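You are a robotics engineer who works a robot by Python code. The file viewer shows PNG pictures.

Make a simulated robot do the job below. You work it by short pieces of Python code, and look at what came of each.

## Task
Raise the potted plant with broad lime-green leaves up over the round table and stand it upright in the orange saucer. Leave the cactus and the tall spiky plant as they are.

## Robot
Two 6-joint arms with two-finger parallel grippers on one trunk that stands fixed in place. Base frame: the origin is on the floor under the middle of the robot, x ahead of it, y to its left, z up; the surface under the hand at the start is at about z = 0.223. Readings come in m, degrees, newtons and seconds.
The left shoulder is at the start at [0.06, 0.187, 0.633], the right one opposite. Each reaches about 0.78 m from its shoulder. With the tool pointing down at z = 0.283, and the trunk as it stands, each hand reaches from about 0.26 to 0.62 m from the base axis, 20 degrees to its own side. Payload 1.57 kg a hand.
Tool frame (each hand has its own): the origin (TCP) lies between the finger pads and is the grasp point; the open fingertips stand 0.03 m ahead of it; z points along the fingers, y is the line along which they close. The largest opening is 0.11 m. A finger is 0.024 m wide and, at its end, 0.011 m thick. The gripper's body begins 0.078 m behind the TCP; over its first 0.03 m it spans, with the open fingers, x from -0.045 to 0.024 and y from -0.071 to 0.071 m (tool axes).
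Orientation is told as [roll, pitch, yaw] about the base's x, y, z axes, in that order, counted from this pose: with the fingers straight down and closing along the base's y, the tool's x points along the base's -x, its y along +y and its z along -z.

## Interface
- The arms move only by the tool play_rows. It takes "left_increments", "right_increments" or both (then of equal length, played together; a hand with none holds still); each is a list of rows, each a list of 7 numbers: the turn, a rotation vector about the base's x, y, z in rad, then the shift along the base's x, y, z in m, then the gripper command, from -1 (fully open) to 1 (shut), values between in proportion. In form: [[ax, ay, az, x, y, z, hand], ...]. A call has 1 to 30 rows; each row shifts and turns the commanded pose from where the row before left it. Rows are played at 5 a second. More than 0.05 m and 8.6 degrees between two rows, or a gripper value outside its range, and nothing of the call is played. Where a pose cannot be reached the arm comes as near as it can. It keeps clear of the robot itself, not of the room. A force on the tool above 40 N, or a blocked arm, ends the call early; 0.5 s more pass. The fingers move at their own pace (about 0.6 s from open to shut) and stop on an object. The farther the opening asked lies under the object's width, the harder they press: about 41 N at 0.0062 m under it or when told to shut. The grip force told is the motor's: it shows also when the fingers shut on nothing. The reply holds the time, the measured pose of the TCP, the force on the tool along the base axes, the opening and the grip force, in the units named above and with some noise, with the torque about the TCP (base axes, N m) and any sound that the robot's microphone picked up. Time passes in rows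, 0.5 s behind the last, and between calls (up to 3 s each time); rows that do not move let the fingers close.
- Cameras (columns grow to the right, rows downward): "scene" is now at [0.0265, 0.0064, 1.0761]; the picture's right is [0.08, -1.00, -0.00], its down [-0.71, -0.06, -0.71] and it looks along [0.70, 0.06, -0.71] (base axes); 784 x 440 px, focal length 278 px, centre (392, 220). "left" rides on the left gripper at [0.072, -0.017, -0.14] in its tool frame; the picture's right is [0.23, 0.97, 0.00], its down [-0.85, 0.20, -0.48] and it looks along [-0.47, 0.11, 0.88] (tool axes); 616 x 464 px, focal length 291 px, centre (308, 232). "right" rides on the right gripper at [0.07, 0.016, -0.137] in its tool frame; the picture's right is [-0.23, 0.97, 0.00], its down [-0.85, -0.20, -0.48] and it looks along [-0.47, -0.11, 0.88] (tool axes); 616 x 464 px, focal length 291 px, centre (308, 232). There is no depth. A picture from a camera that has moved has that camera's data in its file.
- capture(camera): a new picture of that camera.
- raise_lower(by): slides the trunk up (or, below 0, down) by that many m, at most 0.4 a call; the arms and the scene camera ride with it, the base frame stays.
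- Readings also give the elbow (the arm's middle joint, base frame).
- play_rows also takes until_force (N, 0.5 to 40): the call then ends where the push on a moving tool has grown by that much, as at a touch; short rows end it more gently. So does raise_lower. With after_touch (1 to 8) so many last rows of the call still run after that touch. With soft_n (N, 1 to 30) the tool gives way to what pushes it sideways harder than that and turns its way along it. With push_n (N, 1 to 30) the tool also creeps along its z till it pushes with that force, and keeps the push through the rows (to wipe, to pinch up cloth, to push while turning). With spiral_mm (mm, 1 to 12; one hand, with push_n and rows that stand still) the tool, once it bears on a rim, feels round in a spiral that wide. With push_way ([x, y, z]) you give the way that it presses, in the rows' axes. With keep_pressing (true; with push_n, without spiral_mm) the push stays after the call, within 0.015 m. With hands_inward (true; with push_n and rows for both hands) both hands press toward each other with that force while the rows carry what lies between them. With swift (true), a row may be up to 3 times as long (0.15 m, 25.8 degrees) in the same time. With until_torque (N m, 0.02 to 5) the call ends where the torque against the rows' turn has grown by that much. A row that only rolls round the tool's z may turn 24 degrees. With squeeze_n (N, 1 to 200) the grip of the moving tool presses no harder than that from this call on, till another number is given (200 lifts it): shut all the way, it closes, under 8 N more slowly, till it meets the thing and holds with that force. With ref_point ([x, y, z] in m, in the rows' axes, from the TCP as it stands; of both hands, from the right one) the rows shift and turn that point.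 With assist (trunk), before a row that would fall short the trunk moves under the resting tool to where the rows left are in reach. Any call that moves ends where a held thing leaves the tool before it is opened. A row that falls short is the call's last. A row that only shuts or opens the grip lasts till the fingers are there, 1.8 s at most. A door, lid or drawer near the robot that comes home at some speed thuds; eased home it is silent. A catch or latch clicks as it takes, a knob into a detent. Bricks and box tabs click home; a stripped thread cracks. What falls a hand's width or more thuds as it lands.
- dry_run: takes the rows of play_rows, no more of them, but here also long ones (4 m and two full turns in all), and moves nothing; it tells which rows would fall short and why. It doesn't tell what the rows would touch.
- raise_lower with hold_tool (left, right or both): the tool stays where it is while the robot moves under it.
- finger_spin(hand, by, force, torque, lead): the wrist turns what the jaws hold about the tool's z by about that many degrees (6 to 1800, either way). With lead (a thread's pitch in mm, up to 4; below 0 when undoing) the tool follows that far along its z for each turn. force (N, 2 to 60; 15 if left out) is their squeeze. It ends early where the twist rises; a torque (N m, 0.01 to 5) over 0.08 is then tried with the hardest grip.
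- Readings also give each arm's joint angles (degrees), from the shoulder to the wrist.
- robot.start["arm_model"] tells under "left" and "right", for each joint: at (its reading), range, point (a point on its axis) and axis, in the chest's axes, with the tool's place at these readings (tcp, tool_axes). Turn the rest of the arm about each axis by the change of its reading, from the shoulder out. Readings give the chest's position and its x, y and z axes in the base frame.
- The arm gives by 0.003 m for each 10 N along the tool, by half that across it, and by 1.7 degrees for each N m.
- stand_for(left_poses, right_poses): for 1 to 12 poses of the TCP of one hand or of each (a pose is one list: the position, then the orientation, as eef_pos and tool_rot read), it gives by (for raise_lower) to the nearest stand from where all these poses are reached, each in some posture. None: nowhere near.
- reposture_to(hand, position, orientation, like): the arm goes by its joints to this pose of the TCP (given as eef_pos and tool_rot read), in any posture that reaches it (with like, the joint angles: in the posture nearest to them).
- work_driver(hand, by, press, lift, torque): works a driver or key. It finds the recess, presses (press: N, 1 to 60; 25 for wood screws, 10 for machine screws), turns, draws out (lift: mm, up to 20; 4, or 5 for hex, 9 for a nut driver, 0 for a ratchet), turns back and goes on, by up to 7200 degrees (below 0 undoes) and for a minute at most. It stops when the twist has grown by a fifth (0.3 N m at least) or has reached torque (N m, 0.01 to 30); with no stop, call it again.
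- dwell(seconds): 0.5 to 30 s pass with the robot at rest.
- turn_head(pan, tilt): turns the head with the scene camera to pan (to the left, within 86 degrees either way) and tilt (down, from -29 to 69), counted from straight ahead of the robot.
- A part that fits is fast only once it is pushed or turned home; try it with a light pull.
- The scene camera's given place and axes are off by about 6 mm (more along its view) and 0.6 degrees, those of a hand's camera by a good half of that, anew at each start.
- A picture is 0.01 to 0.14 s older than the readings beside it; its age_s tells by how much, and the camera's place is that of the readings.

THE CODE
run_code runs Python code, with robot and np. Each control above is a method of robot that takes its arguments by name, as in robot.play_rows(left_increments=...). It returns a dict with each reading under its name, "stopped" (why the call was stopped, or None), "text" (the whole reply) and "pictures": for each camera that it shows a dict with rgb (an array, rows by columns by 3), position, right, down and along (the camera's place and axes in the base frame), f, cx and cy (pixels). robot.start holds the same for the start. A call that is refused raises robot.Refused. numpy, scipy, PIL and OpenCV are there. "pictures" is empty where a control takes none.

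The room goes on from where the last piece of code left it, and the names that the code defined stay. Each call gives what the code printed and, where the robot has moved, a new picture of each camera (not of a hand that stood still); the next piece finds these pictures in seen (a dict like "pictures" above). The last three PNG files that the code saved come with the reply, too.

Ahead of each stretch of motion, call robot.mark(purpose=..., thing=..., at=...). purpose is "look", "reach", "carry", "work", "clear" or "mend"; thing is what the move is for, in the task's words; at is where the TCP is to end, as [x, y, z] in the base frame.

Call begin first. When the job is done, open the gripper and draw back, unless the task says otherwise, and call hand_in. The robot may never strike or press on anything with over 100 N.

Request:
begin()

```text
The code runs in /workdir/runs/start0.
time: 0.0
left_eef_pos: [0.396, 0.0918, 0.4749]
left_tool_rot: [0.0, 0.1, 0.0]
left_wrist_force: [-0.2, 0.2, 0.1]
left_ft_torque: [0.02, 0.02, -0.01]
left_finger_gap: 0.1099
left_grasp_force: 0.0
left_joint angles: [-15.9, 25.0, 0.0, 111.3, 0.1, 43.7, 15.9]
left_elbow: [0.2049, 0.1446, 0.8786]
right_eef_pos: [0.4284, -0.2382, 0.5018]
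right_tool_rot: [0.0, 0.1, 0.0]
right_wrist_force: [-0.2, -0.5, -0.4]
right_ft_torque: [-0.02, 0.02, -0.03]
right_finger_gap: 0.1101
right_grasp_force: 0.0
right_joint angles: [7.8, 25.6, 0.0, 102.8, 0.0, 51.5, -7.8]
right_elbow: [0.2111, -0.2082, 0.8758]
trunk travel left (down, up): [-0.161, 0.829]
chest position: [0.0002, -0.0006, 0.6319]
chest axes: [[1.0, 0.0, -0.0013], [0.0, 1.0, 0.0004], [0.0013, -0.0004, 1.0]]
head pan, tilt: [4.6, 45.1]
at 0 s; pictures: scene, right, left
```

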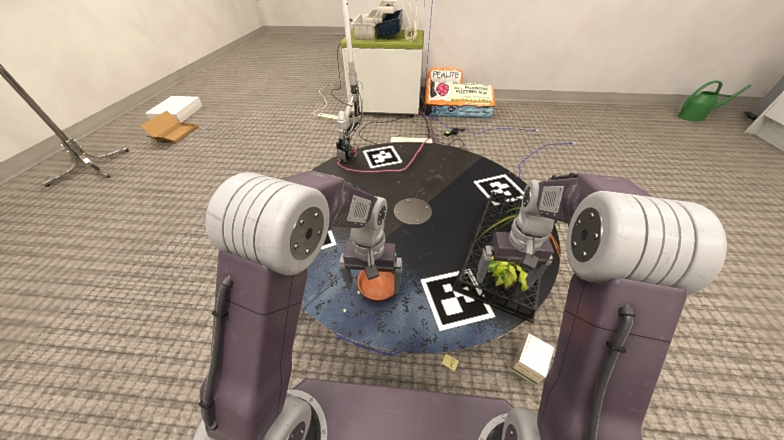

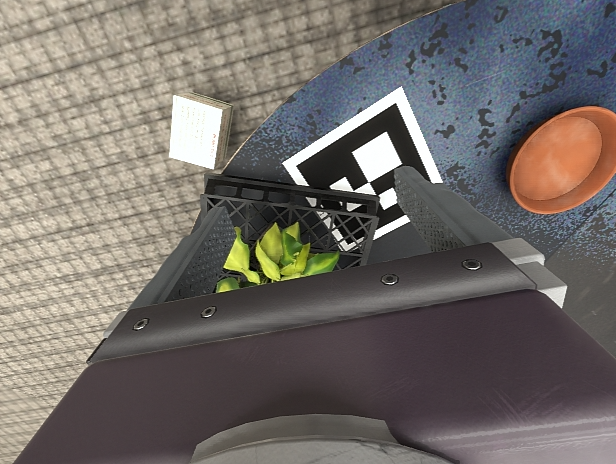

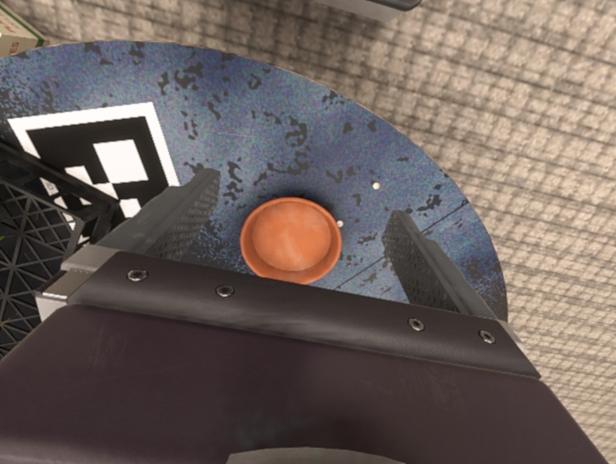

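```python
from PIL import Image
import cv2, json
S=robot.start
print(S.keys())
P=S['pictures']
for k,v in P.items():
    print(k,{a:b for a,b in v.items() if a!='rgb'})
def crop(p,box,s,name):
    im=Image.fromarray(p['rgb']).crop(box)
    im=im.resize((im.width*s,im.height*s),Image.BICUBIC); im.save(name)
crop(P['scene'],(420,170,600,340),6,'a.png')
crop(P['right'],(160,150,420,320),4,'b.png')
crop(P['left'],(0,80,400,380),3,'c.png')
print(S['arm_model'])
```

```text
dict_keys(['stopped', 'text', 'time', 'left_eef_pos', 'left_tool_rot', 'left_wrist_force', 'left_ft_torque', 'left_finger_gap', 'left_grasp_force', 'left_joint angles', 'left_elbow', 'right_eef_pos', 'right_tool_rot', 'right_wrist_force', 'right_ft_torque', 'right_finger_gap', 'right_grasp_force', 'right_joint angles', 'right_elbow', 'trunk travel left (down, up)', 'chest position', 'chest axes', 'head pan, tilt', 'pictures', 'arm_model'])
scene {'position': array([0.0265, 0.0064, 1.0761]), 'right': array([ 8.040e-02, -9.968e-01, -5.000e-04]), 'down': array([-0.7065, -0.0566, -0.7054]), 'along': array([ 0.7031,  0.0571, -0.7088]), 'f': 277.5, 'cx': 392.0, 'cy': 220.0, 'age_s': 0.016}
right {'position': array([ 0.3591, -0.2211,  0.6402]), 'right': array([0.2282, 0.9736, 0.0013]), 'down': array([ 0.855 , -0.2011,  0.478 ]), 'along': array([ 0.4657, -0.108 , -0.8784]), 'f': 290.7, 'cx': 308.0, 'cy': 232.0, 'age_s': 0.023}
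left {'position': array([0.3247, 0.0745, 0.6158]), 'right': array([-2.261e-01,  9.741e-01, -1.000e-04]), 'down': array([0.8565, 0.1989, 0.4763]), 'along': array([ 0.464 ,  0.1076, -0.8792]), 'f': 290.7, 'cx': 308.0, 'cy': 232.0, 'age_s': 0.037}
{'left': {'at': [-15.92, 24.99, 0.0, 111.27, 0.07, 43.72, 15.86], 'range': [[-129.0, 129.0], [-18.0, 155.0], [0.0, 0.0], [2.0, 147.0], [-164.0, 164.0], [-55.0, 115.0], [-172.0, 172.0]], 'point': [[0.0593, 0.1876, -0.0997], [0.0592, 0.1876, 0.0003], [0.0939, 0.1777, 0.0781], [0.2041, 0.1463, 0.2454], [0.2808, 0.1244, 0.2104], [0.3945, 0.092, 0.0871], [0.3946, 0.0919, 0.0171]], 'axis': [[-0.0013, 0.0004, 1.0], [0.2742, 0.9617, 0.0], [0.0, 0.0, 0.0], [0.2742, 0.9617, 0.0], [-0.6657, 0.1899, 0.7216], [0.2734, 0.9619, -0.0009], [-0.0013, 0.0013, 1.0]], 'slides': [False, False, False, False, False, False, False], 'tcp': [0.3948, 0.0917, -0.1559], 'tool_axes': [[-1.0, 0.0002, -0.0013], [0.0002, 1.0, -0.0013], [0.0013, -0.0013, -1.0]]}, 'right': {'at': [7.84, 25.61, 0.0, 102.85, 0.0, 51.52, -7.85], 'range': [[-129.0, 129.0], [-18.0, 155.0], [0.0, 0.0], [2.0, 147.0], [-164.0, 164.0], [-55.0, 115.0], [-172.0, 172.0]], 'point': [[0.0593, -0.1872, -0.0995], [0.0592, -0.1871, 0.0005], [0.0958, -0.1921, 0.0778], [0.2111, -0.208, 0.2439], [0.2941, -0.2194, 0.2201], [0.4267, -0.2377, 0.114], [0.4269, -0.2378, 0.044]], 'axis': [[0.0013, -0.0004, -1.0], [0.1365, 0.9906, -0.0002], [0.0, 0.0, 0.0], [0.1365, 0.9906, -0.0002], [0.7765, -0.1071, -0.6209], [0.1365, 0.9906, -0.0003], [0.0016, -0.0005, -1.0]], 'slides': [False, False, False, False, False, False, False], 'tcp': [0.4271, -0.2378, -0.129], 'tool_axes': [[-1.0, -0.0001, -0.0016], [-0.0001, 1.0, -0.0005], [0.0016, -0.0005, -1.0]]}}
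at 0 s; pictures: a.png, b.png, c.png
```

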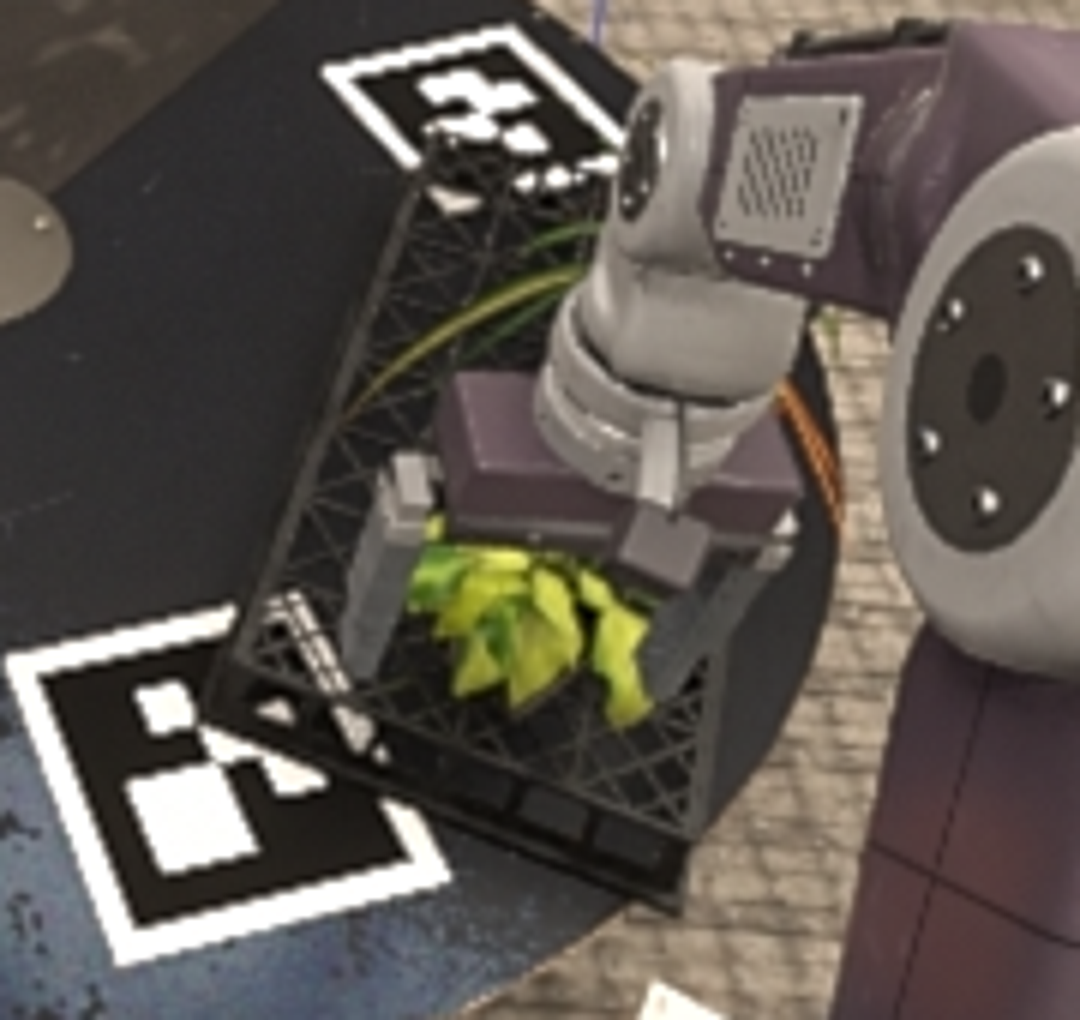

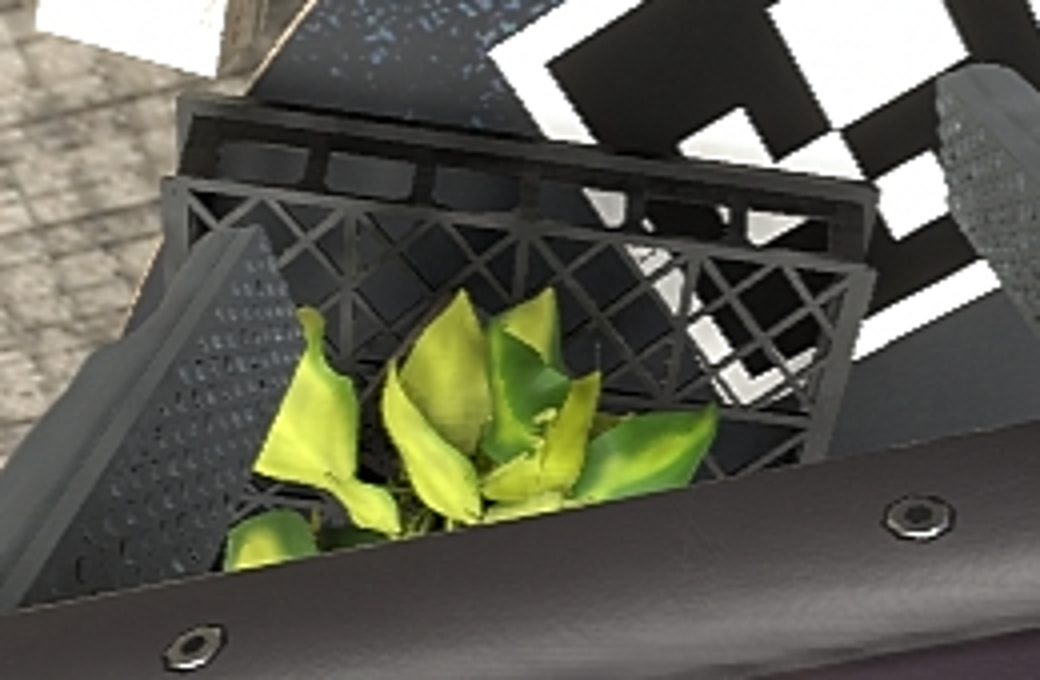

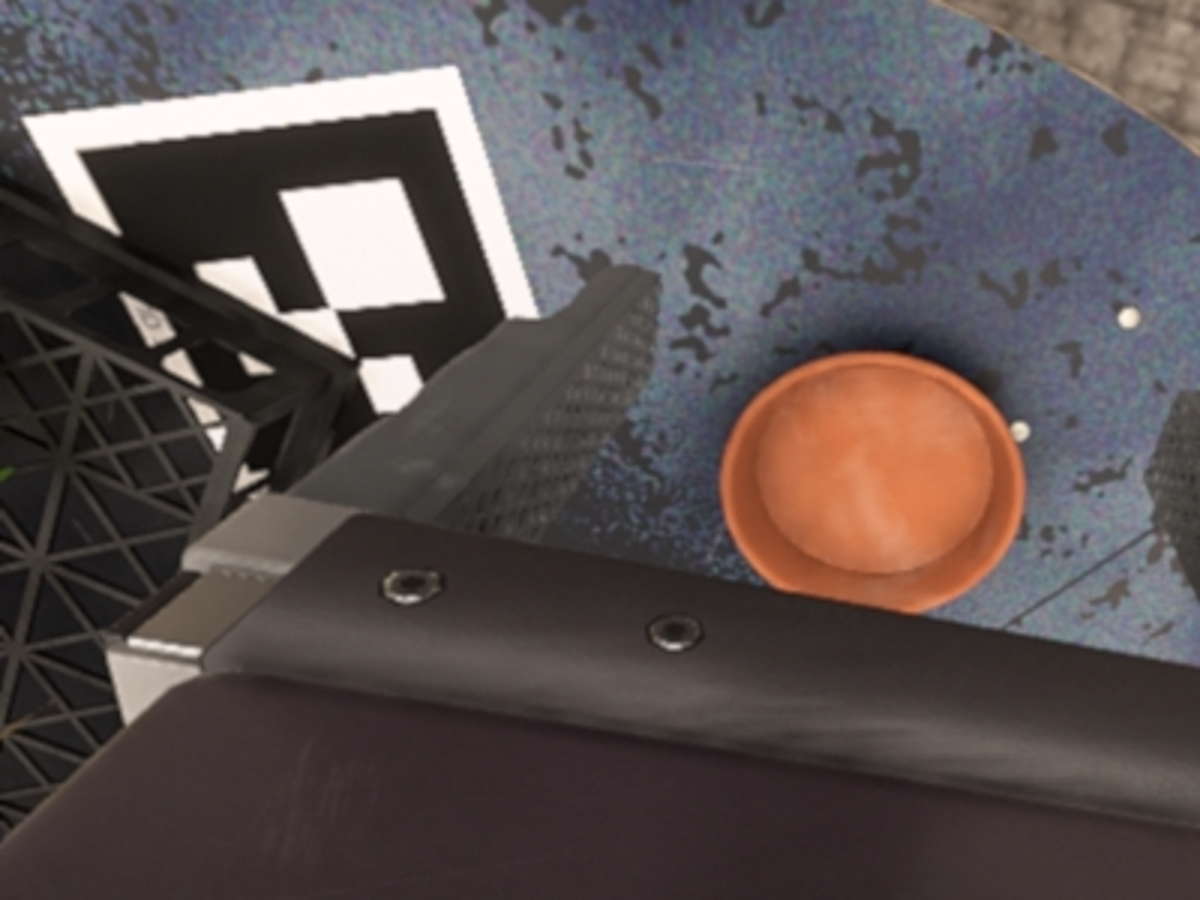

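```python
def ray(p,u,v):
    d=p['along']+p['right']*(u-p['cx'])/p['f']+p['down']*(v-p['cy'])/p['f']
    return np.array(p['position']),d/np.linalg.norm(d)
def onz(p,u,v,z):
    o,d=ray(p,u,v); return o+d*(z-o[2])/d[2]
def tri(*obs):
    A=np.zeros((3,3));b=np.zeros(3);R=[]
    for p,u,v in obs:
        o,d=ray(p,u,v);M=np.eye(3)-np.outer(d,d);A+=M;b+=M@o;R.append((o,M))
    x=np.linalg.solve(A,b)
    return x.round(4),[round(float(np.linalg.norm(M@(x-o))),4) for o,M in R]
def proj(p,X):
    d=np.array(X)-p['position'];z=d@p['along']
    return np.array([p['cx']+p['f']*(d@p['right'])/z,p['cy']+p['f']*(d@p['down'])/z])
sc,ri,le=P['scene'],P['right'],P['left']
A=lambda u,v:(sc,420+u/6,170+v/6)
B=lambda u,v:(ri,160+u/4,150+v/4)
C=lambda u,v:(le,u/3,80+v/3)
print('marker corners')
print(tri(A(120,967),(ri,402,87),C(457,66)))
print(tri(A(450,880),B(488,52),C(22,118)))
print('leaf tips')
print(tri(A(515,712),B(463,288)))
print(tri(A(455,697),B(552,287)))
print(tri(A(625,727),B(303,310)))
print(tri(A(410,605),B(716,405),C(12,472)))
print('tray corners')
print(tri(A(200,715),B(878,185),C(358,362)))
print(tri(A(682,912),B(180,97)))
print(tri(A(690,845),B(165,180)))
print(tri(A(228,660),B(872,268),C(255,420)))
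print('saucer')
for z in (0.223,0.24,0.25):
    print(z,onz(*C(875,467),z),onz(ri,562,157,z),onz(sc,378,285,z))
crop(sc,(330,230,430,330),8,'a.png')
crop(ri,(476,80,616,240),6,'b.png')
```

```text
marker corners
(array([ 0.3993, -0.1085,  0.2237]), [0.0037, 0.0027, 0.0029])
(array([ 0.4598, -0.2857,  0.2256]), [0.004, 0.003, 0.0014])
leaf tips
(array([ 0.4873, -0.29  ,  0.3551]), [0.0035, 0.0035])
(array([ 0.4967, -0.2659,  0.3486]), [0.0019, 0.0019])
(array([ 0.4874, -0.3415,  0.3476]), [0.0062, 0.0062])
(array([ 0.5644, -0.2404,  0.3248]), [0.0205, 0.0128, 0.0088])
tray corners
(array([ 0.5418, -0.1559,  0.232 ]), [0.0075, 0.0031, 0.0048])
(array([ 0.4481, -0.399 ,  0.2337]), [0.0052, 0.0052])
(array([ 0.4668, -0.398 ,  0.2693]), [0.003, 0.003])
(array([ 0.5493, -0.168 ,  0.282 ]), [0.0031, 0.0016, 0.0016])
saucer
0.223 [0.5440033 0.0994115 0.223    ] [0.5444375 0.1101998 0.223    ] [0.54729617 0.09828001 0.223     ]
0.24 [0.53451207 0.09833336 0.24      ] [0.5368854  0.09670005 0.24      ] [0.5369181  0.09644908 0.24      ]
0.25 [0.52892899 0.09769915 0.25      ] [0.53244298 0.08875902 0.25      ] [0.53081335 0.09537207 0.25      ]
at 0 s; pictures: a.png, b.png
```

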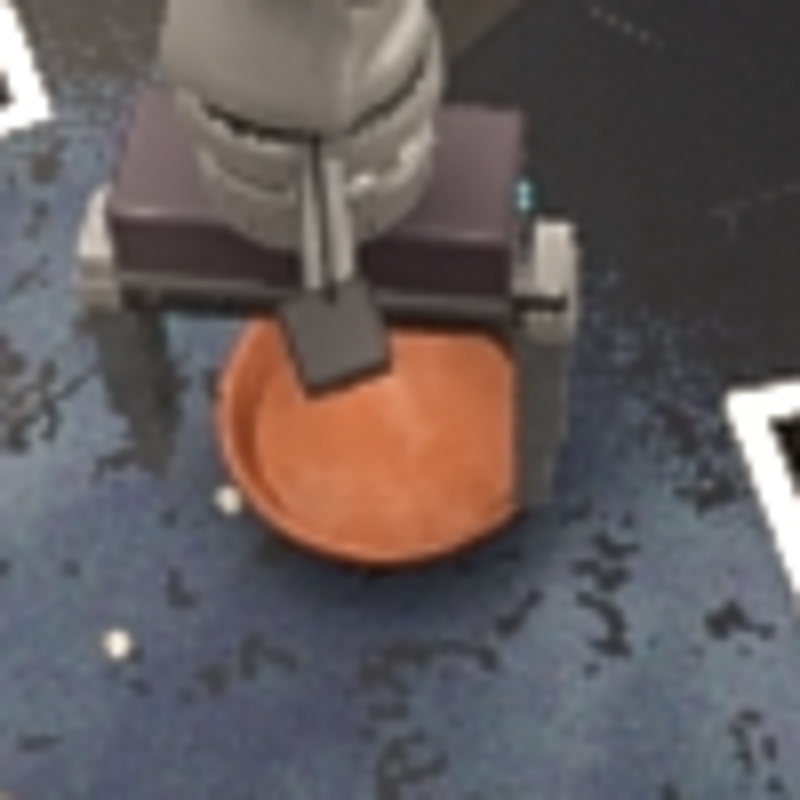

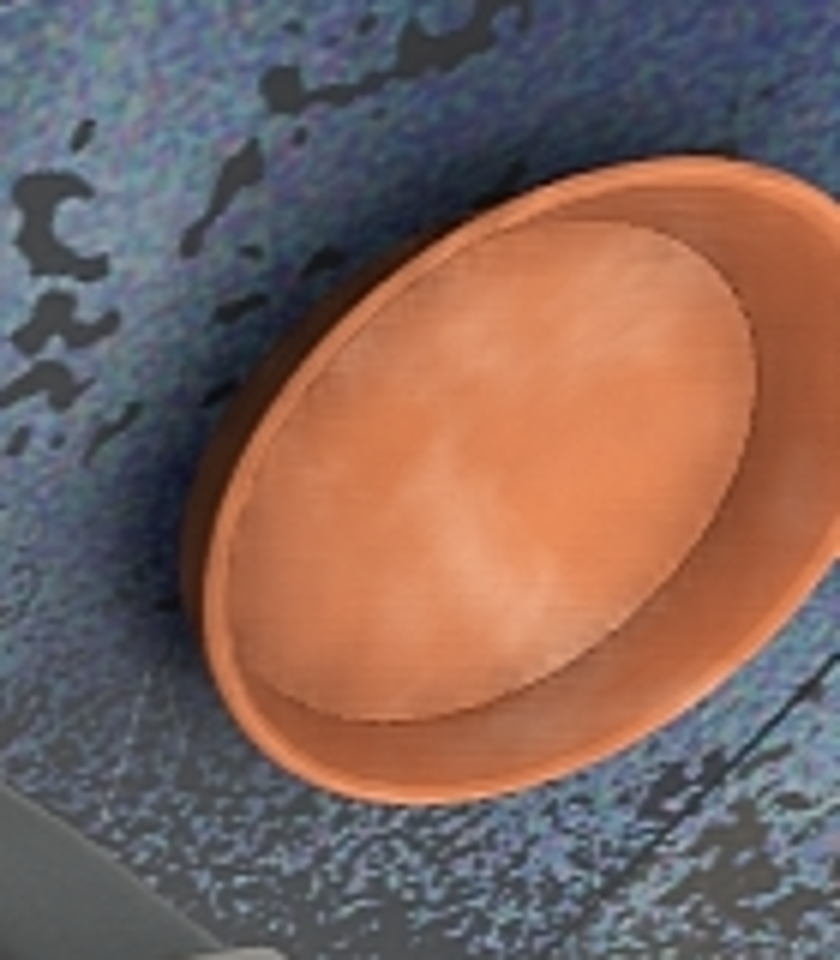

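```python
from scipy.optimize import least_squares
D=lambda u,v:(ri,476+u/6-0.5,80+v/6-0.5)
E=lambda u,v:(sc,330+u/8-0.5,230+v/8-0.5)
C=lambda u,v:(le,u/3-0.5,80+v/3-0.5)
def fitc(obs,x0):
    def f(x): return [np.linalg.norm(onz(p,u,v,x[2])[:2]-x[:2])-x[3] for p,u,v in obs]
    r=least_squares(f,x0);return r.x.round(4),np.abs(r.fun).max().round(4)
rim=[D(690,155),D(800,180),D(540,188),D(400,270),D(270,420),D(203,600),D(250,735),D(420,805),D(600,755),D(750,655),
 C(875,351),C(721,487),C(1026,485),C(770,385),C(985,393),C(760,577),C(975,583),C(930,608),E(218,410),E(370,563),E(270,522),E(480,535)]
flo=[D(600,221),D(720,270),D(756,380),D(700,540),D(560,665),D(390,720),D(270,685),C(757,465),C(993,470),C(875,574),C(790,540),C(960,545)]
print(fitc(rim,[.54,.1,.25,.07]),fitc(flo,[.54,.1,.23,.06]))
print(robot.stand_for(right_poses=[[0.54,-0.3,0.33,0,-60,0],[0.54,0.1,0.29,0,-60,30]]))
```

```text
(array([0.5456, 0.0979, 0.2488, 0.0736]), np.float64(0.0045)) (array([0.5471, 0.0996, 0.2258, 0.0603]), np.float64(0.0014))
{'stopped': None, 'text': 'by: None', 'by': None, 'pictures': {}}
at 0 s; pictures: scene
```

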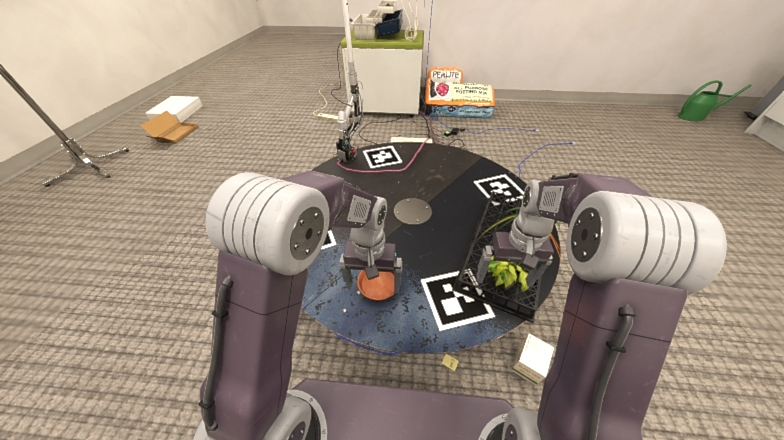

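```python
from scipy.spatial.transform import Rotation as Rot
AM=S['arm_model']; R0=np.diag([-1.,1,-1])
def Rof(rpy): return Rot.from_euler('xyz',rpy,degrees=True).as_matrix()@R0
def rpyof(R): return Rot.from_matrix(R@R0).as_euler('xyz',degrees=True)
def fk(h,q,cz=0.6319):
    m=AM[h];R=np.eye(3);t=np.zeros(3);pts=[]
    for i in range(7):
        a=np.array(m['axis'][i]);p=np.array(m['point'][i]);pts.append(R@p+t+[0,0,cz])
        if np.linalg.norm(a)<.5: continue
        Ri=Rot.from_rotvec(a/np.linalg.norm(a)*np.radians(q[i]-m['at'][i])).as_matrix()
        t=R@(p-Ri@p)+t;R=R@Ri
    return R@np.array(m['tcp'])+t+[0,0,cz],R@np.array(m['tool_axes']).T,np.array(pts)
def ik(h,pos,rpy,q0=None,cz=0.6319):
    m=AM[h];idx=[0,1,3,4,5,6];rg=np.array(m['range'])[idx];Rt=Rof(rpy)
    q0=np.array(m['at'] if q0 is None else q0,float)
    def full(x): q=np.zeros(7);q[idx]=x;return q
    def f(x):
        p,R,_=fk(h,full(x),cz);return np.r_[p-pos,0.2*Rot.from_matrix(R@Rt.T).as_rotvec()]
    r=least_squares(f,np.clip(q0[idx],rg[:,0]+.01,rg[:,1]-.01),bounds=(rg[:,0],rg[:,1]))
    return full(r.x).round(1),round(float(np.linalg.norm(r.fun)),4)
for cz in (0.53,0.6319,0.73):
  for pit in (0,-30,-45,-55,-60):
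    ax=Rof([0,pit,-13])[:,2]
    print(cz,pit,*ik('right',np.array([.55,-.30,.32])-.15*ax,[0,pit,-13],cz=cz),*ik('right',[.55,-.30,.32],[0,pit,-13],cz=cz),*ik('right',[.546,.099,.275],[0,pit,30.5],cz=cz))
```

```text
0.53 0 [13.  55.8  0.  30.6  0.  93.7  0. ] 0.0 [13.  59.9  0.  56.6  0.  63.5  0. ] 0.0 [-30.4  84.7   0.   14.2   0.1  77.8  -0.1] 0.0151
0.53 -30 [ 1.290e+01  1.300e+01  0.000e+00  1.185e+02 -1.000e-01  1.860e+01
  1.000e-01] 0.0 [ 12.9  41.9   0.  104.6  -0.3   3.6   0.4] 0.0 [-30.4  57.    0.   83.6   0.5   9.5  -0.6] 0.0
0.53 -45 [ 1.290e+01  9.900e+00  0.000e+00  1.431e+02  2.000e-01 -1.790e+01
 -1.000e-01] 0.0 [ 1.290e+01  4.270e+01  0.000e+00  1.183e+02  1.000e-01 -2.590e+01
 -0.000e+00] 0.0 [-30.4  56.5   0.   98.6  -0.3 -20.    0.3] 0.0
0.53 -55 [ 1.29e+01  1.56e+01  0.00e+00  1.47e+02  2.00e-01 -3.21e+01 -1.00e-01] 0.0279 [ 1.290e+01  4.680e+01  0.000e+00  1.239e+02  1.000e-01 -4.570e+01
 -0.000e+00] 0.0 [-3.040e+01  5.960e+01  0.000e+00  1.042e+02 -2.000e-01 -3.880e+01
  1.000e-01] 0.0
0.53 -60 [ 1.28e+01  2.05e+01  0.00e+00  1.47e+02  3.00e-01 -3.90e+01 -1.00e-01] 0.0457 [ 1.290e+01  4.980e+01  0.000e+00  1.255e+02  1.000e-01 -5.500e+01
  0.000e+00] 0.0007 [-3.040e+01  6.210e+01  0.000e+00  1.056e+02 -1.000e-01 -4.770e+01
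  1.000e-01] 0.0
0.6319 0 [13.  56.   0.  53.4  0.  70.7  0. ] 0.0 [13.  72.5  0.  54.4  0.  53.2  0. ] 0.0 [-30.5  95.3   0.   14.2   0.1  65.6  -0.1] 0.0227
0.6319 -30 [ 12.9  28.    0.  125.1   0.5  -3.   -0.4] 0.0 [ 1.290e+01  5.860e+01  0.000e+00  1.005e+02  1.000e-01 -9.000e+00
 -1.000e-01] 0.0 [-30.4  73.4   0.   75.1   3.1   1.5  -3.1] 0.0
0.6319 -45 [ 1.290e+01  3.460e+01  0.000e+00  1.448e+02  1.000e-01 -4.440e+01
  0.000e+00] 0.0 [ 1.29e+01  6.21e+01  0.00e+00  1.11e+02  1.00e-01 -3.80e+01  0.00e+00] 0.0 [-30.4  74.7   0.   87.6  -0.2 -27.2   0.2] 0.0
0.6319 -55 [ 1.29e+01  4.02e+01  0.00e+00  1.47e+02  1.00e-01 -5.50e+01  0.00e+00] 0.0281 [ 1.290e+01  6.710e+01  0.000e+00  1.136e+02  1.000e-01 -5.500e+01
  0.000e+00] 0.0022 [-30.4  78.8   0.   90.7  -0.1 -44.4   0.1] 0.0
0.6319 -60 [ 1.29e+01  4.08e+01  0.00e+00  1.47e+02  1.00e-01 -5.50e+01  0.00e+00] 0.0491 [ 1.290e+01  6.740e+01  0.000e+00  1.124e+02  1.000e-01 -5.500e+01
  0.000e+00] 0.0181 [-30.4  81.7   0.   90.7  -0.1 -52.3   0.1] 0.0
0.73 0 [13.  65.4  0.  57.1  0.  57.6  0. ] 0.0 [13.  91.2  0.  36.8  0.  52.   0. ] 0.0 [-3.050e+01  1.056e+02  0.000e+00  1.420e+01  1.000e-01  5.160e+01
 -1.000e-01] 0.042
0.73 -30 [ 1.290e+01  4.680e+01  0.000e+00  1.233e+02  1.000e-01 -2.010e+01
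 -0.000e+00] 0.0 [ 12.9  76.6   0.   88.7   0.1 -15.2  -0. ] 0.0 [-30.5  93.    0.   55.6   3.    1.5  -3. ] 0.0
0.73 -45 [ 1.290e+01  5.690e+01  0.000e+00  1.356e+02  1.000e-01 -5.500e+01
  0.000e+00] 0.009 [ 12.9  81.2   0.   96.3   0.1 -42.5   0. ] 0.0 [-30.5  94.5   0.   67.2  -0.2 -26.7   0.2] 0.0
0.73 -55 [ 1.29e+01  5.93e+01  0.00e+00  1.34e+02  1.00e-01 -5.50e+01  0.00e+00] 0.0505 [ 12.9  85.9   0.   96.    0.1 -55.    0. ] 0.0073 [-30.5  99.3   0.   67.8  -0.1 -42.    0.1] 0.0
0.73 -60 [ 12.8  61.    0.  132.7   0.2 -55.    0. ] 0.0709 [ 12.9  86.9   0.   94.    0.1 -55.    0. ] 0.0228 [-3.050e+01  1.025e+02  0.000e+00  6.610e+01 -1.000e-01 -4.860e+01
  1.000e-01] 0.0
at 0 s; pictures: none, as the robot has not moved
```

```python
np.set_printoptions(suppress=True,precision=4)
cmd={h:[np.array(S[h+'_eef_pos']),Rof(S[h+'_tool_rot'])] for h in('left','right')}
def ease(n):
    t=np.linspace(0,1,n+1);return (1-np.cos(np.pi*t))/2
def rows_from(ps,Rs,g):
    g=np.broadcast_to(g,(len(ps)-1,))
    return [[*map(float,Rot.from_matrix(Rs[i+1]@Rs[i].T).as_rotvec()),*map(float,ps[i+1]-ps[i]),float(g[i])] for i in range(len(ps)-1)]
def line(h,pos,rpy,n,g):
    p0,Ra=cmd[h];rv=Rot.from_matrix(Rof(rpy)@Ra.T).as_rotvec();s=ease(n)
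    return rows_from([p0+(np.array(pos)-p0)*a for a in s],[Rot.from_rotvec(rv*a).as_matrix()@Ra for a in s],g)
def play(left=None,right=None,**k):
    a={}
    if left:a['left_increments']=left
    if right:a['right_increments']=right
    r=robot.play_rows(**a,**k)
    for h,rows in(('left',left),('right',right)):
        if not rows: continue
        if r['stopped']: cmd[h]=[np.array(r[h+'_eef_pos']),Rof(r[h+'_tool_rot'])]
        else:
            for w in rows: cmd[h]=[cmd[h][0]+w[3:6],Rot.from_rotvec(w[:3]).as_matrix()@cmd[h][1]]
    print(r['text']);return r
rr=line('right',[0.435,-0.272,0.425],[0,-43,-13],11,-1)
ll=line('left',[0.43,0.28,0.48],[0,-20,-48],11,-1)
print(ik('right',[0.435,-0.272,0.425],[0,-43,-13]),ik('left',[0.43,0.28,0.48],[0,-20,-48]))
print(robot.dry_run(left_increments=ll,right_increments=rr)['text'])
```

```text
(array([ 12.5,  33.1,   0. , 146.4,   0.5, -42.5,   0. ]), 0.0) (array([ 26. ,  26.7,   0. , 111.4,  30.4,  40.4, -97.1]), 0.0)
every row is in reach
at 0 s; pictures: scene
```

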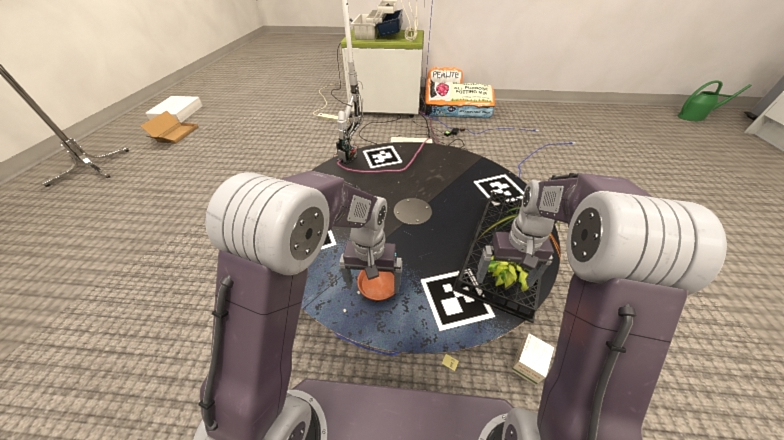

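```python
rr=line('right',[0.432,-0.272,0.405],[0,-42,-13],11,-1)
ll=line('left',[0.43,0.28,0.48],[0,-20,-40],11,-1)
robot.mark(purpose='reach',thing='potted plant with broad lime-green leaves',at=[0.432,-0.272,0.405])
r=play(left=ll,right=rr)
```

```text
time: 3.3
left_eef_pos: [0.4299, 0.2798, 0.4808]
left_tool_rot: [0.1, -20.0, -39.6]
left_wrist_force: [0.2, 0.4, -0.3]
left_ft_torque: [0.0, -0.01, 0.0]
left_finger_gap: 0.1099
left_grasp_force: 0.1
left_joint angles: [25.5, 24.4, 0.0, 114.9, 31.7, 36.3, -90.3]
left_elbow: [0.194, 0.2524, 0.8799]
right_eef_pos: [0.4303, -0.2726, 0.4055]
right_tool_rot: [-0.1, -41.9, -12.9]
right_wrist_force: [-0.3, 0.1, -0.4]
right_ft_torque: [0.01, 0.02, 0.01]
right_finger_gap: 0.1101
right_grasp_force: 0.2
right_joint angles: [12.6, 37.2, 0.0, 146.2, 0.4, -45.3, 0.0]
right_elbow: [0.256, -0.2292, 0.8371]
left joints allow a turn about the tool's z of: [80.0, -260.0]
right joints allow a turn about the tool's z of: [170.0, -170.0]
trunk travel left (down, up): [-0.161, 0.829]
chest position: [0.0001, -0.0002, 0.6319]
chest axes: [[1.0, 0.0, -0.001], [0.0, 1.0, -0.0002], [0.001, 0.0002, 1.0]]
head pan, tilt: [4.6, 45.1]
at 3 s; pictures: scene, right, left
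```

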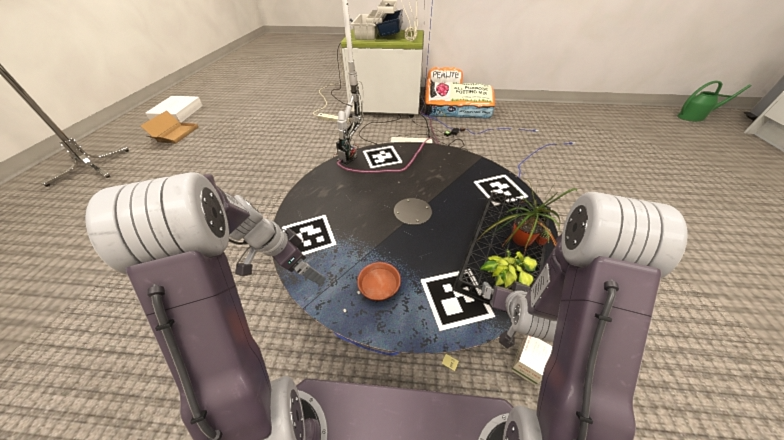

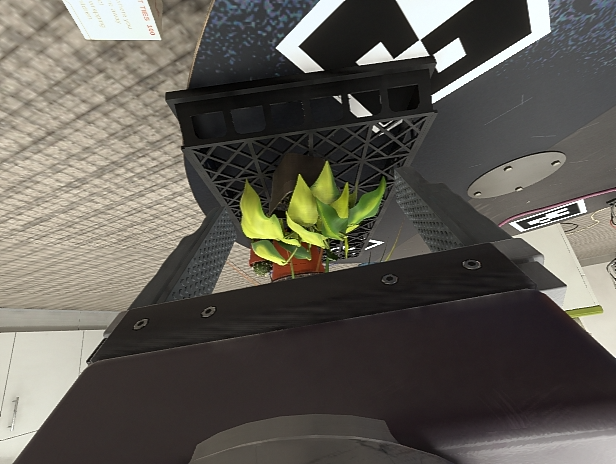

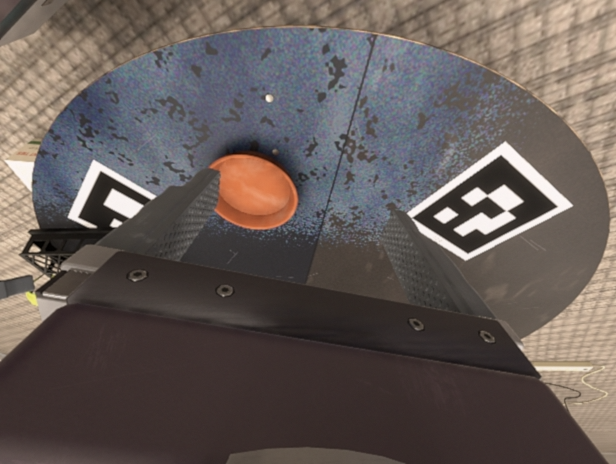

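```python
def avg(cam,n=5):
    ps=[robot.capture(camera=cam)['pictures'][cam] for _ in range(n)]
    p=dict(ps[-1]);p['rgb']=np.mean([q['rgb'] for q in ps],0)
    for k in('position','right','down','along'):p[k]=np.mean([q[k] for q in ps],0)
    return p
def crop(p,box,s,name,gam=1):
    a=(255*(np.asarray(p['rgb'],float)/255)**gam).clip(0,255).astype(np.uint8)
    im=Image.fromarray(a).crop(box)
    im=im.resize((im.width*s,im.height*s),Image.BICUBIC); im.save(name);return im
s1=avg('scene');r1=avg('right');l1=seen['left']
print({a:b for a,b in r1.items() if a!='rgb'})
crop(s1,(450,180,590,330),7,'a.png',0.6)
crop(r1,(220,130,400,290),6,'b.png',0.55)
crop(r1,(150,40,460,290),4,'c.png',0.6)
```

```text
{'position': array([ 0.2952, -0.2226,  0.4609]), 'right': array([0.3845, 0.9107, 0.1507]), 'down': array([ 0.2656, -0.2654,  0.9268]), 'along': array([ 0.8841, -0.3163, -0.344 ]), 'f': 290.7, 'cx': 308.0, 'cy': 232.0, 'age_s': 0.032}
at 3 s; pictures: a.png, b.png, c.png
```

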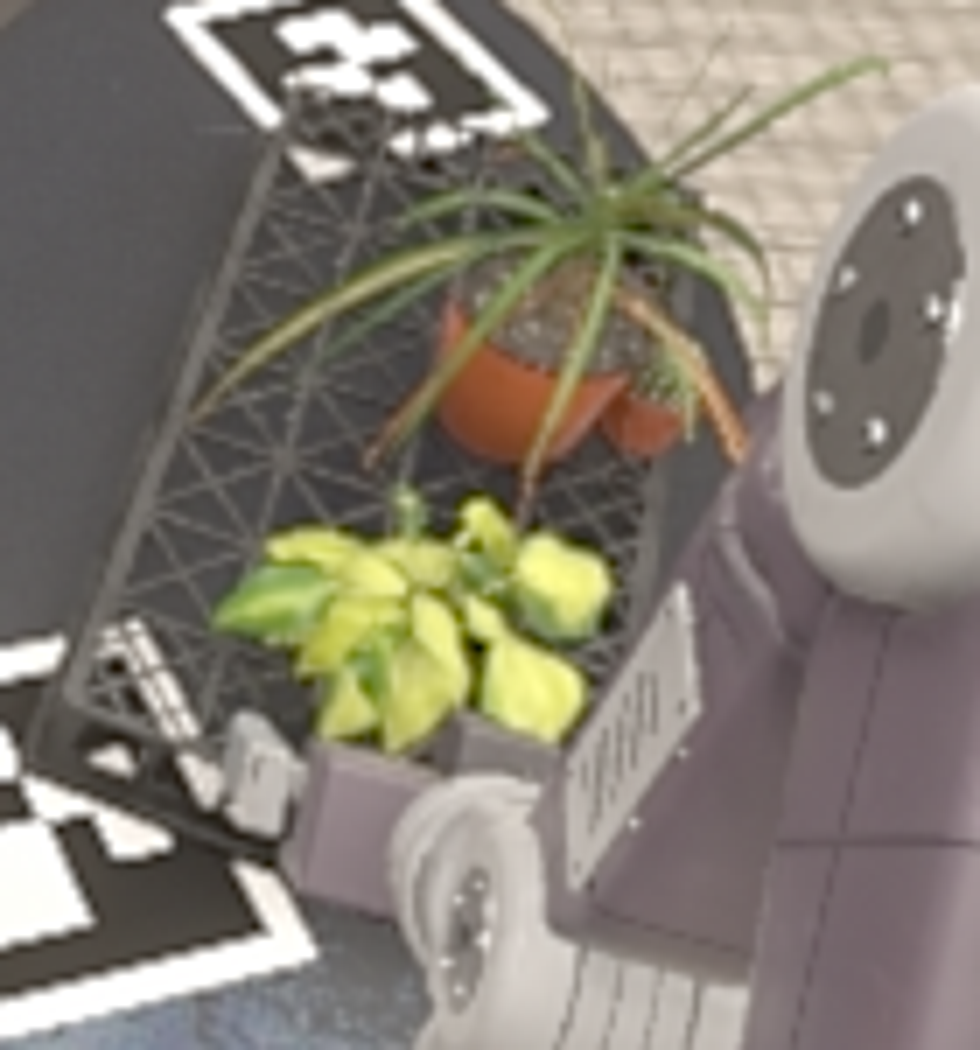

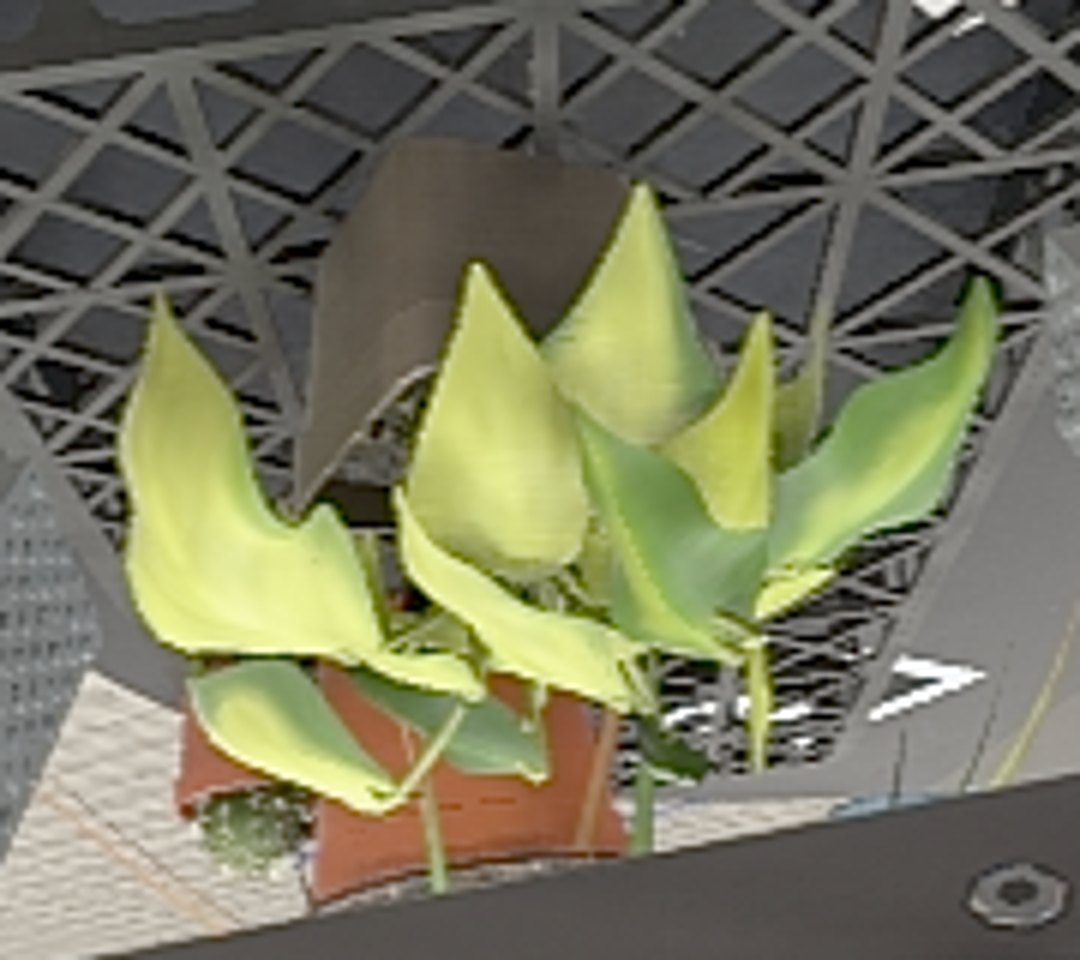

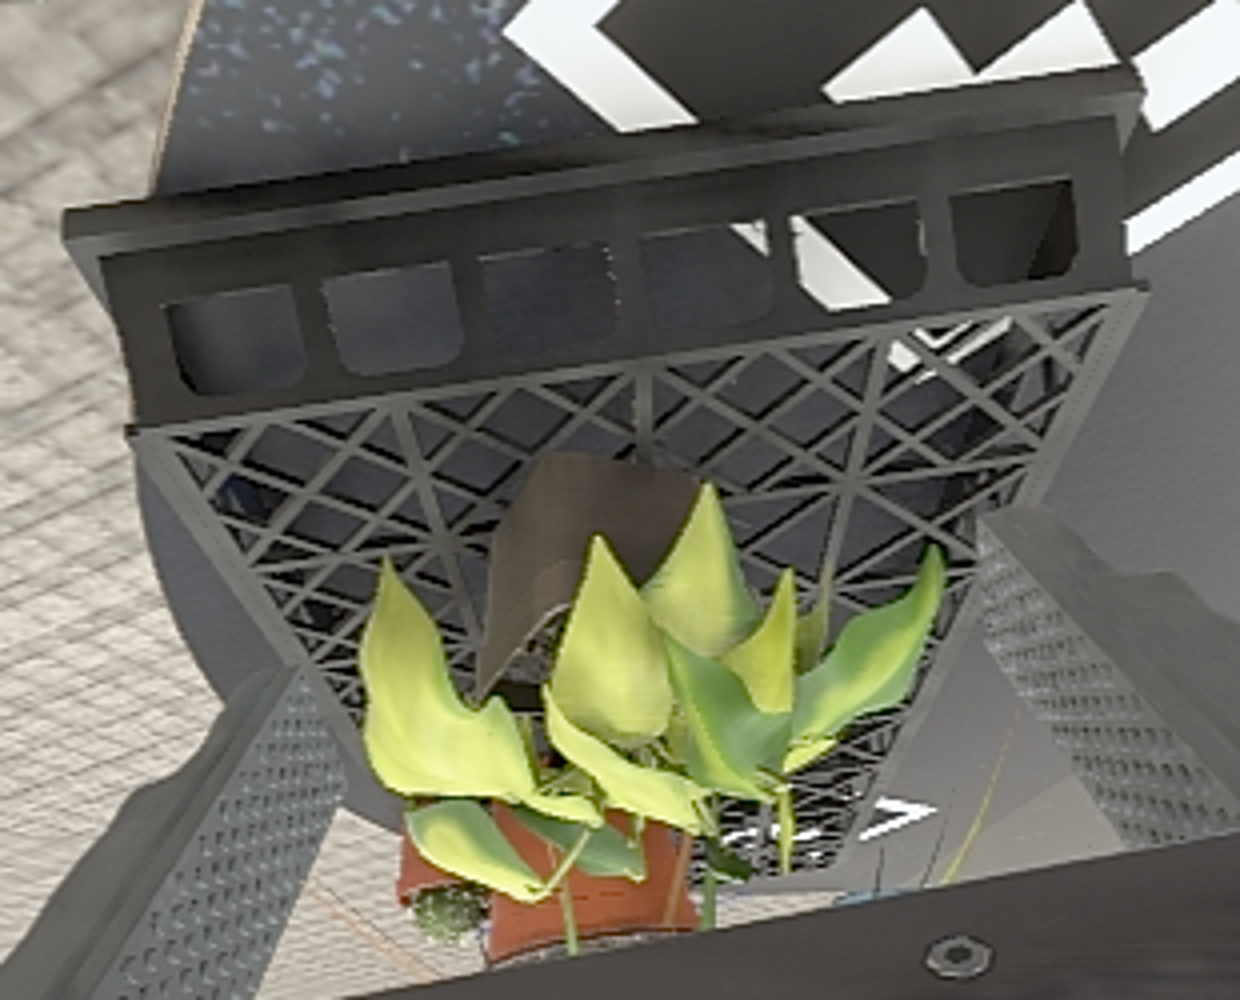

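```python
B=lambda u,v:(ri,160+u/4-.5,150+v/4-.5)
F=lambda u,v:(r1,150+u/4-.5,40+v/4-.5)
G=lambda u,v:(r1,220+u/6-.5,130+v/6-.5)
H=lambda u,v:(s1,450+u/7-.5,180+v/7-.5)
print('marker',tri(B(488,52),F(502,32)),tri(B(488,52),F(502,32),C(22,118)))
print('tray',tri(B(163,178),F(126,433)),tri(B(876,268),F(1150,290)),tri(B(530,230),F(643,368)),tri(B(348,210),F(398,402)),tri(B(695,258),F(890,333)))
print('tips',tri(B(463,288),G(476,260),H(392,750)),tri(B(552,287),G(643,182),H(322,738)),tri(B(303,310),G(160,292),H(556,742)),tri(B(716,405),G(983,278),H(215,622)),tri(B(598,372),G(765,312)),sep='\n')
def virt(p,target,f,W,Hh):
    a=np.array(target)-p['position'];a/=np.linalg.norm(a);rt=np.cross(a,[0,0,1]);rt/=np.linalg.norm(rt);dn=np.cross(a,rt)
    u,v=np.meshgrid(np.arange(W),np.arange(Hh))
    d=a+rt*((u-W/2)/f)[...,None]+dn*((v-Hh/2)/f)[...,None]
    z=d@p['along'];mx=p['cx']+p['f']*(d@p['right'])/z;my=p['cy']+p['f']*(d@p['down'])/z
    return dict(rgb=cv2.remap(np.asarray(p['rgb'],np.float32),mx.astype(np.float32),my.astype(np.float32),cv2.INTER_CUBIC).clip(0,255),position=p['position'],right=rt,down=dn,along=a,f=f,cx=W/2,cy=Hh/2)
v1=virt(r1,[.55,-.32,.32],2800,1100,900)
Image.fromarray((v1['rgb']*2.8).clip(0,255).astype(np.uint8)).save('a.png')
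v0=virt(ri,[.53,-.31,.32],3200,1100,900)
Image.fromarray((v0['rgb']*2.8).clip(0,255).astype(np.uint8)).save('b.png')
vs=virt(s1,[.55,-.32,.32],4500,1100,900)
Image.fromarray((vs['rgb']*2.2).clip(0,255).astype(np.uint8)).save('c.png')
```

```text
marker (array([ 0.4581, -0.2829,  0.2308]), [0.0006, 0.0006]) (array([ 0.4587, -0.2832,  0.2281]), [0.0004, 0.0013, 0.0012])
tray (array([ 0.4608, -0.3879,  0.2851]), [0.0002, 0.0002]) (array([ 0.5457, -0.1685,  0.2859]), [0.0018, 0.0018]) (array([ 0.505 , -0.2783,  0.2861]), [0.0016, 0.0016]) (array([ 0.4852, -0.3329,  0.285 ]), [0.0004, 0.0004]) (array([ 0.529 , -0.2262,  0.2835]), [0.0008, 0.0008])
tips
(array([ 0.5055, -0.2986,  0.3253]), [0.004, 0.0027, 0.0065])
(array([ 0.5152, -0.2733,  0.3164]), [0.0036, 0.0025, 0.0058])
(array([ 0.5171, -0.3645,  0.3064]), [0.0136, 0.0091, 0.0221])
(array([ 0.5675, -0.2318,  0.3228]), [0.0051, 0.0029, 0.0076])
(array([ 0.5394, -0.2625,  0.3278]), [0.0008, 0.0008])
at 3 s; pictures: a.png, b.png, c.png
```

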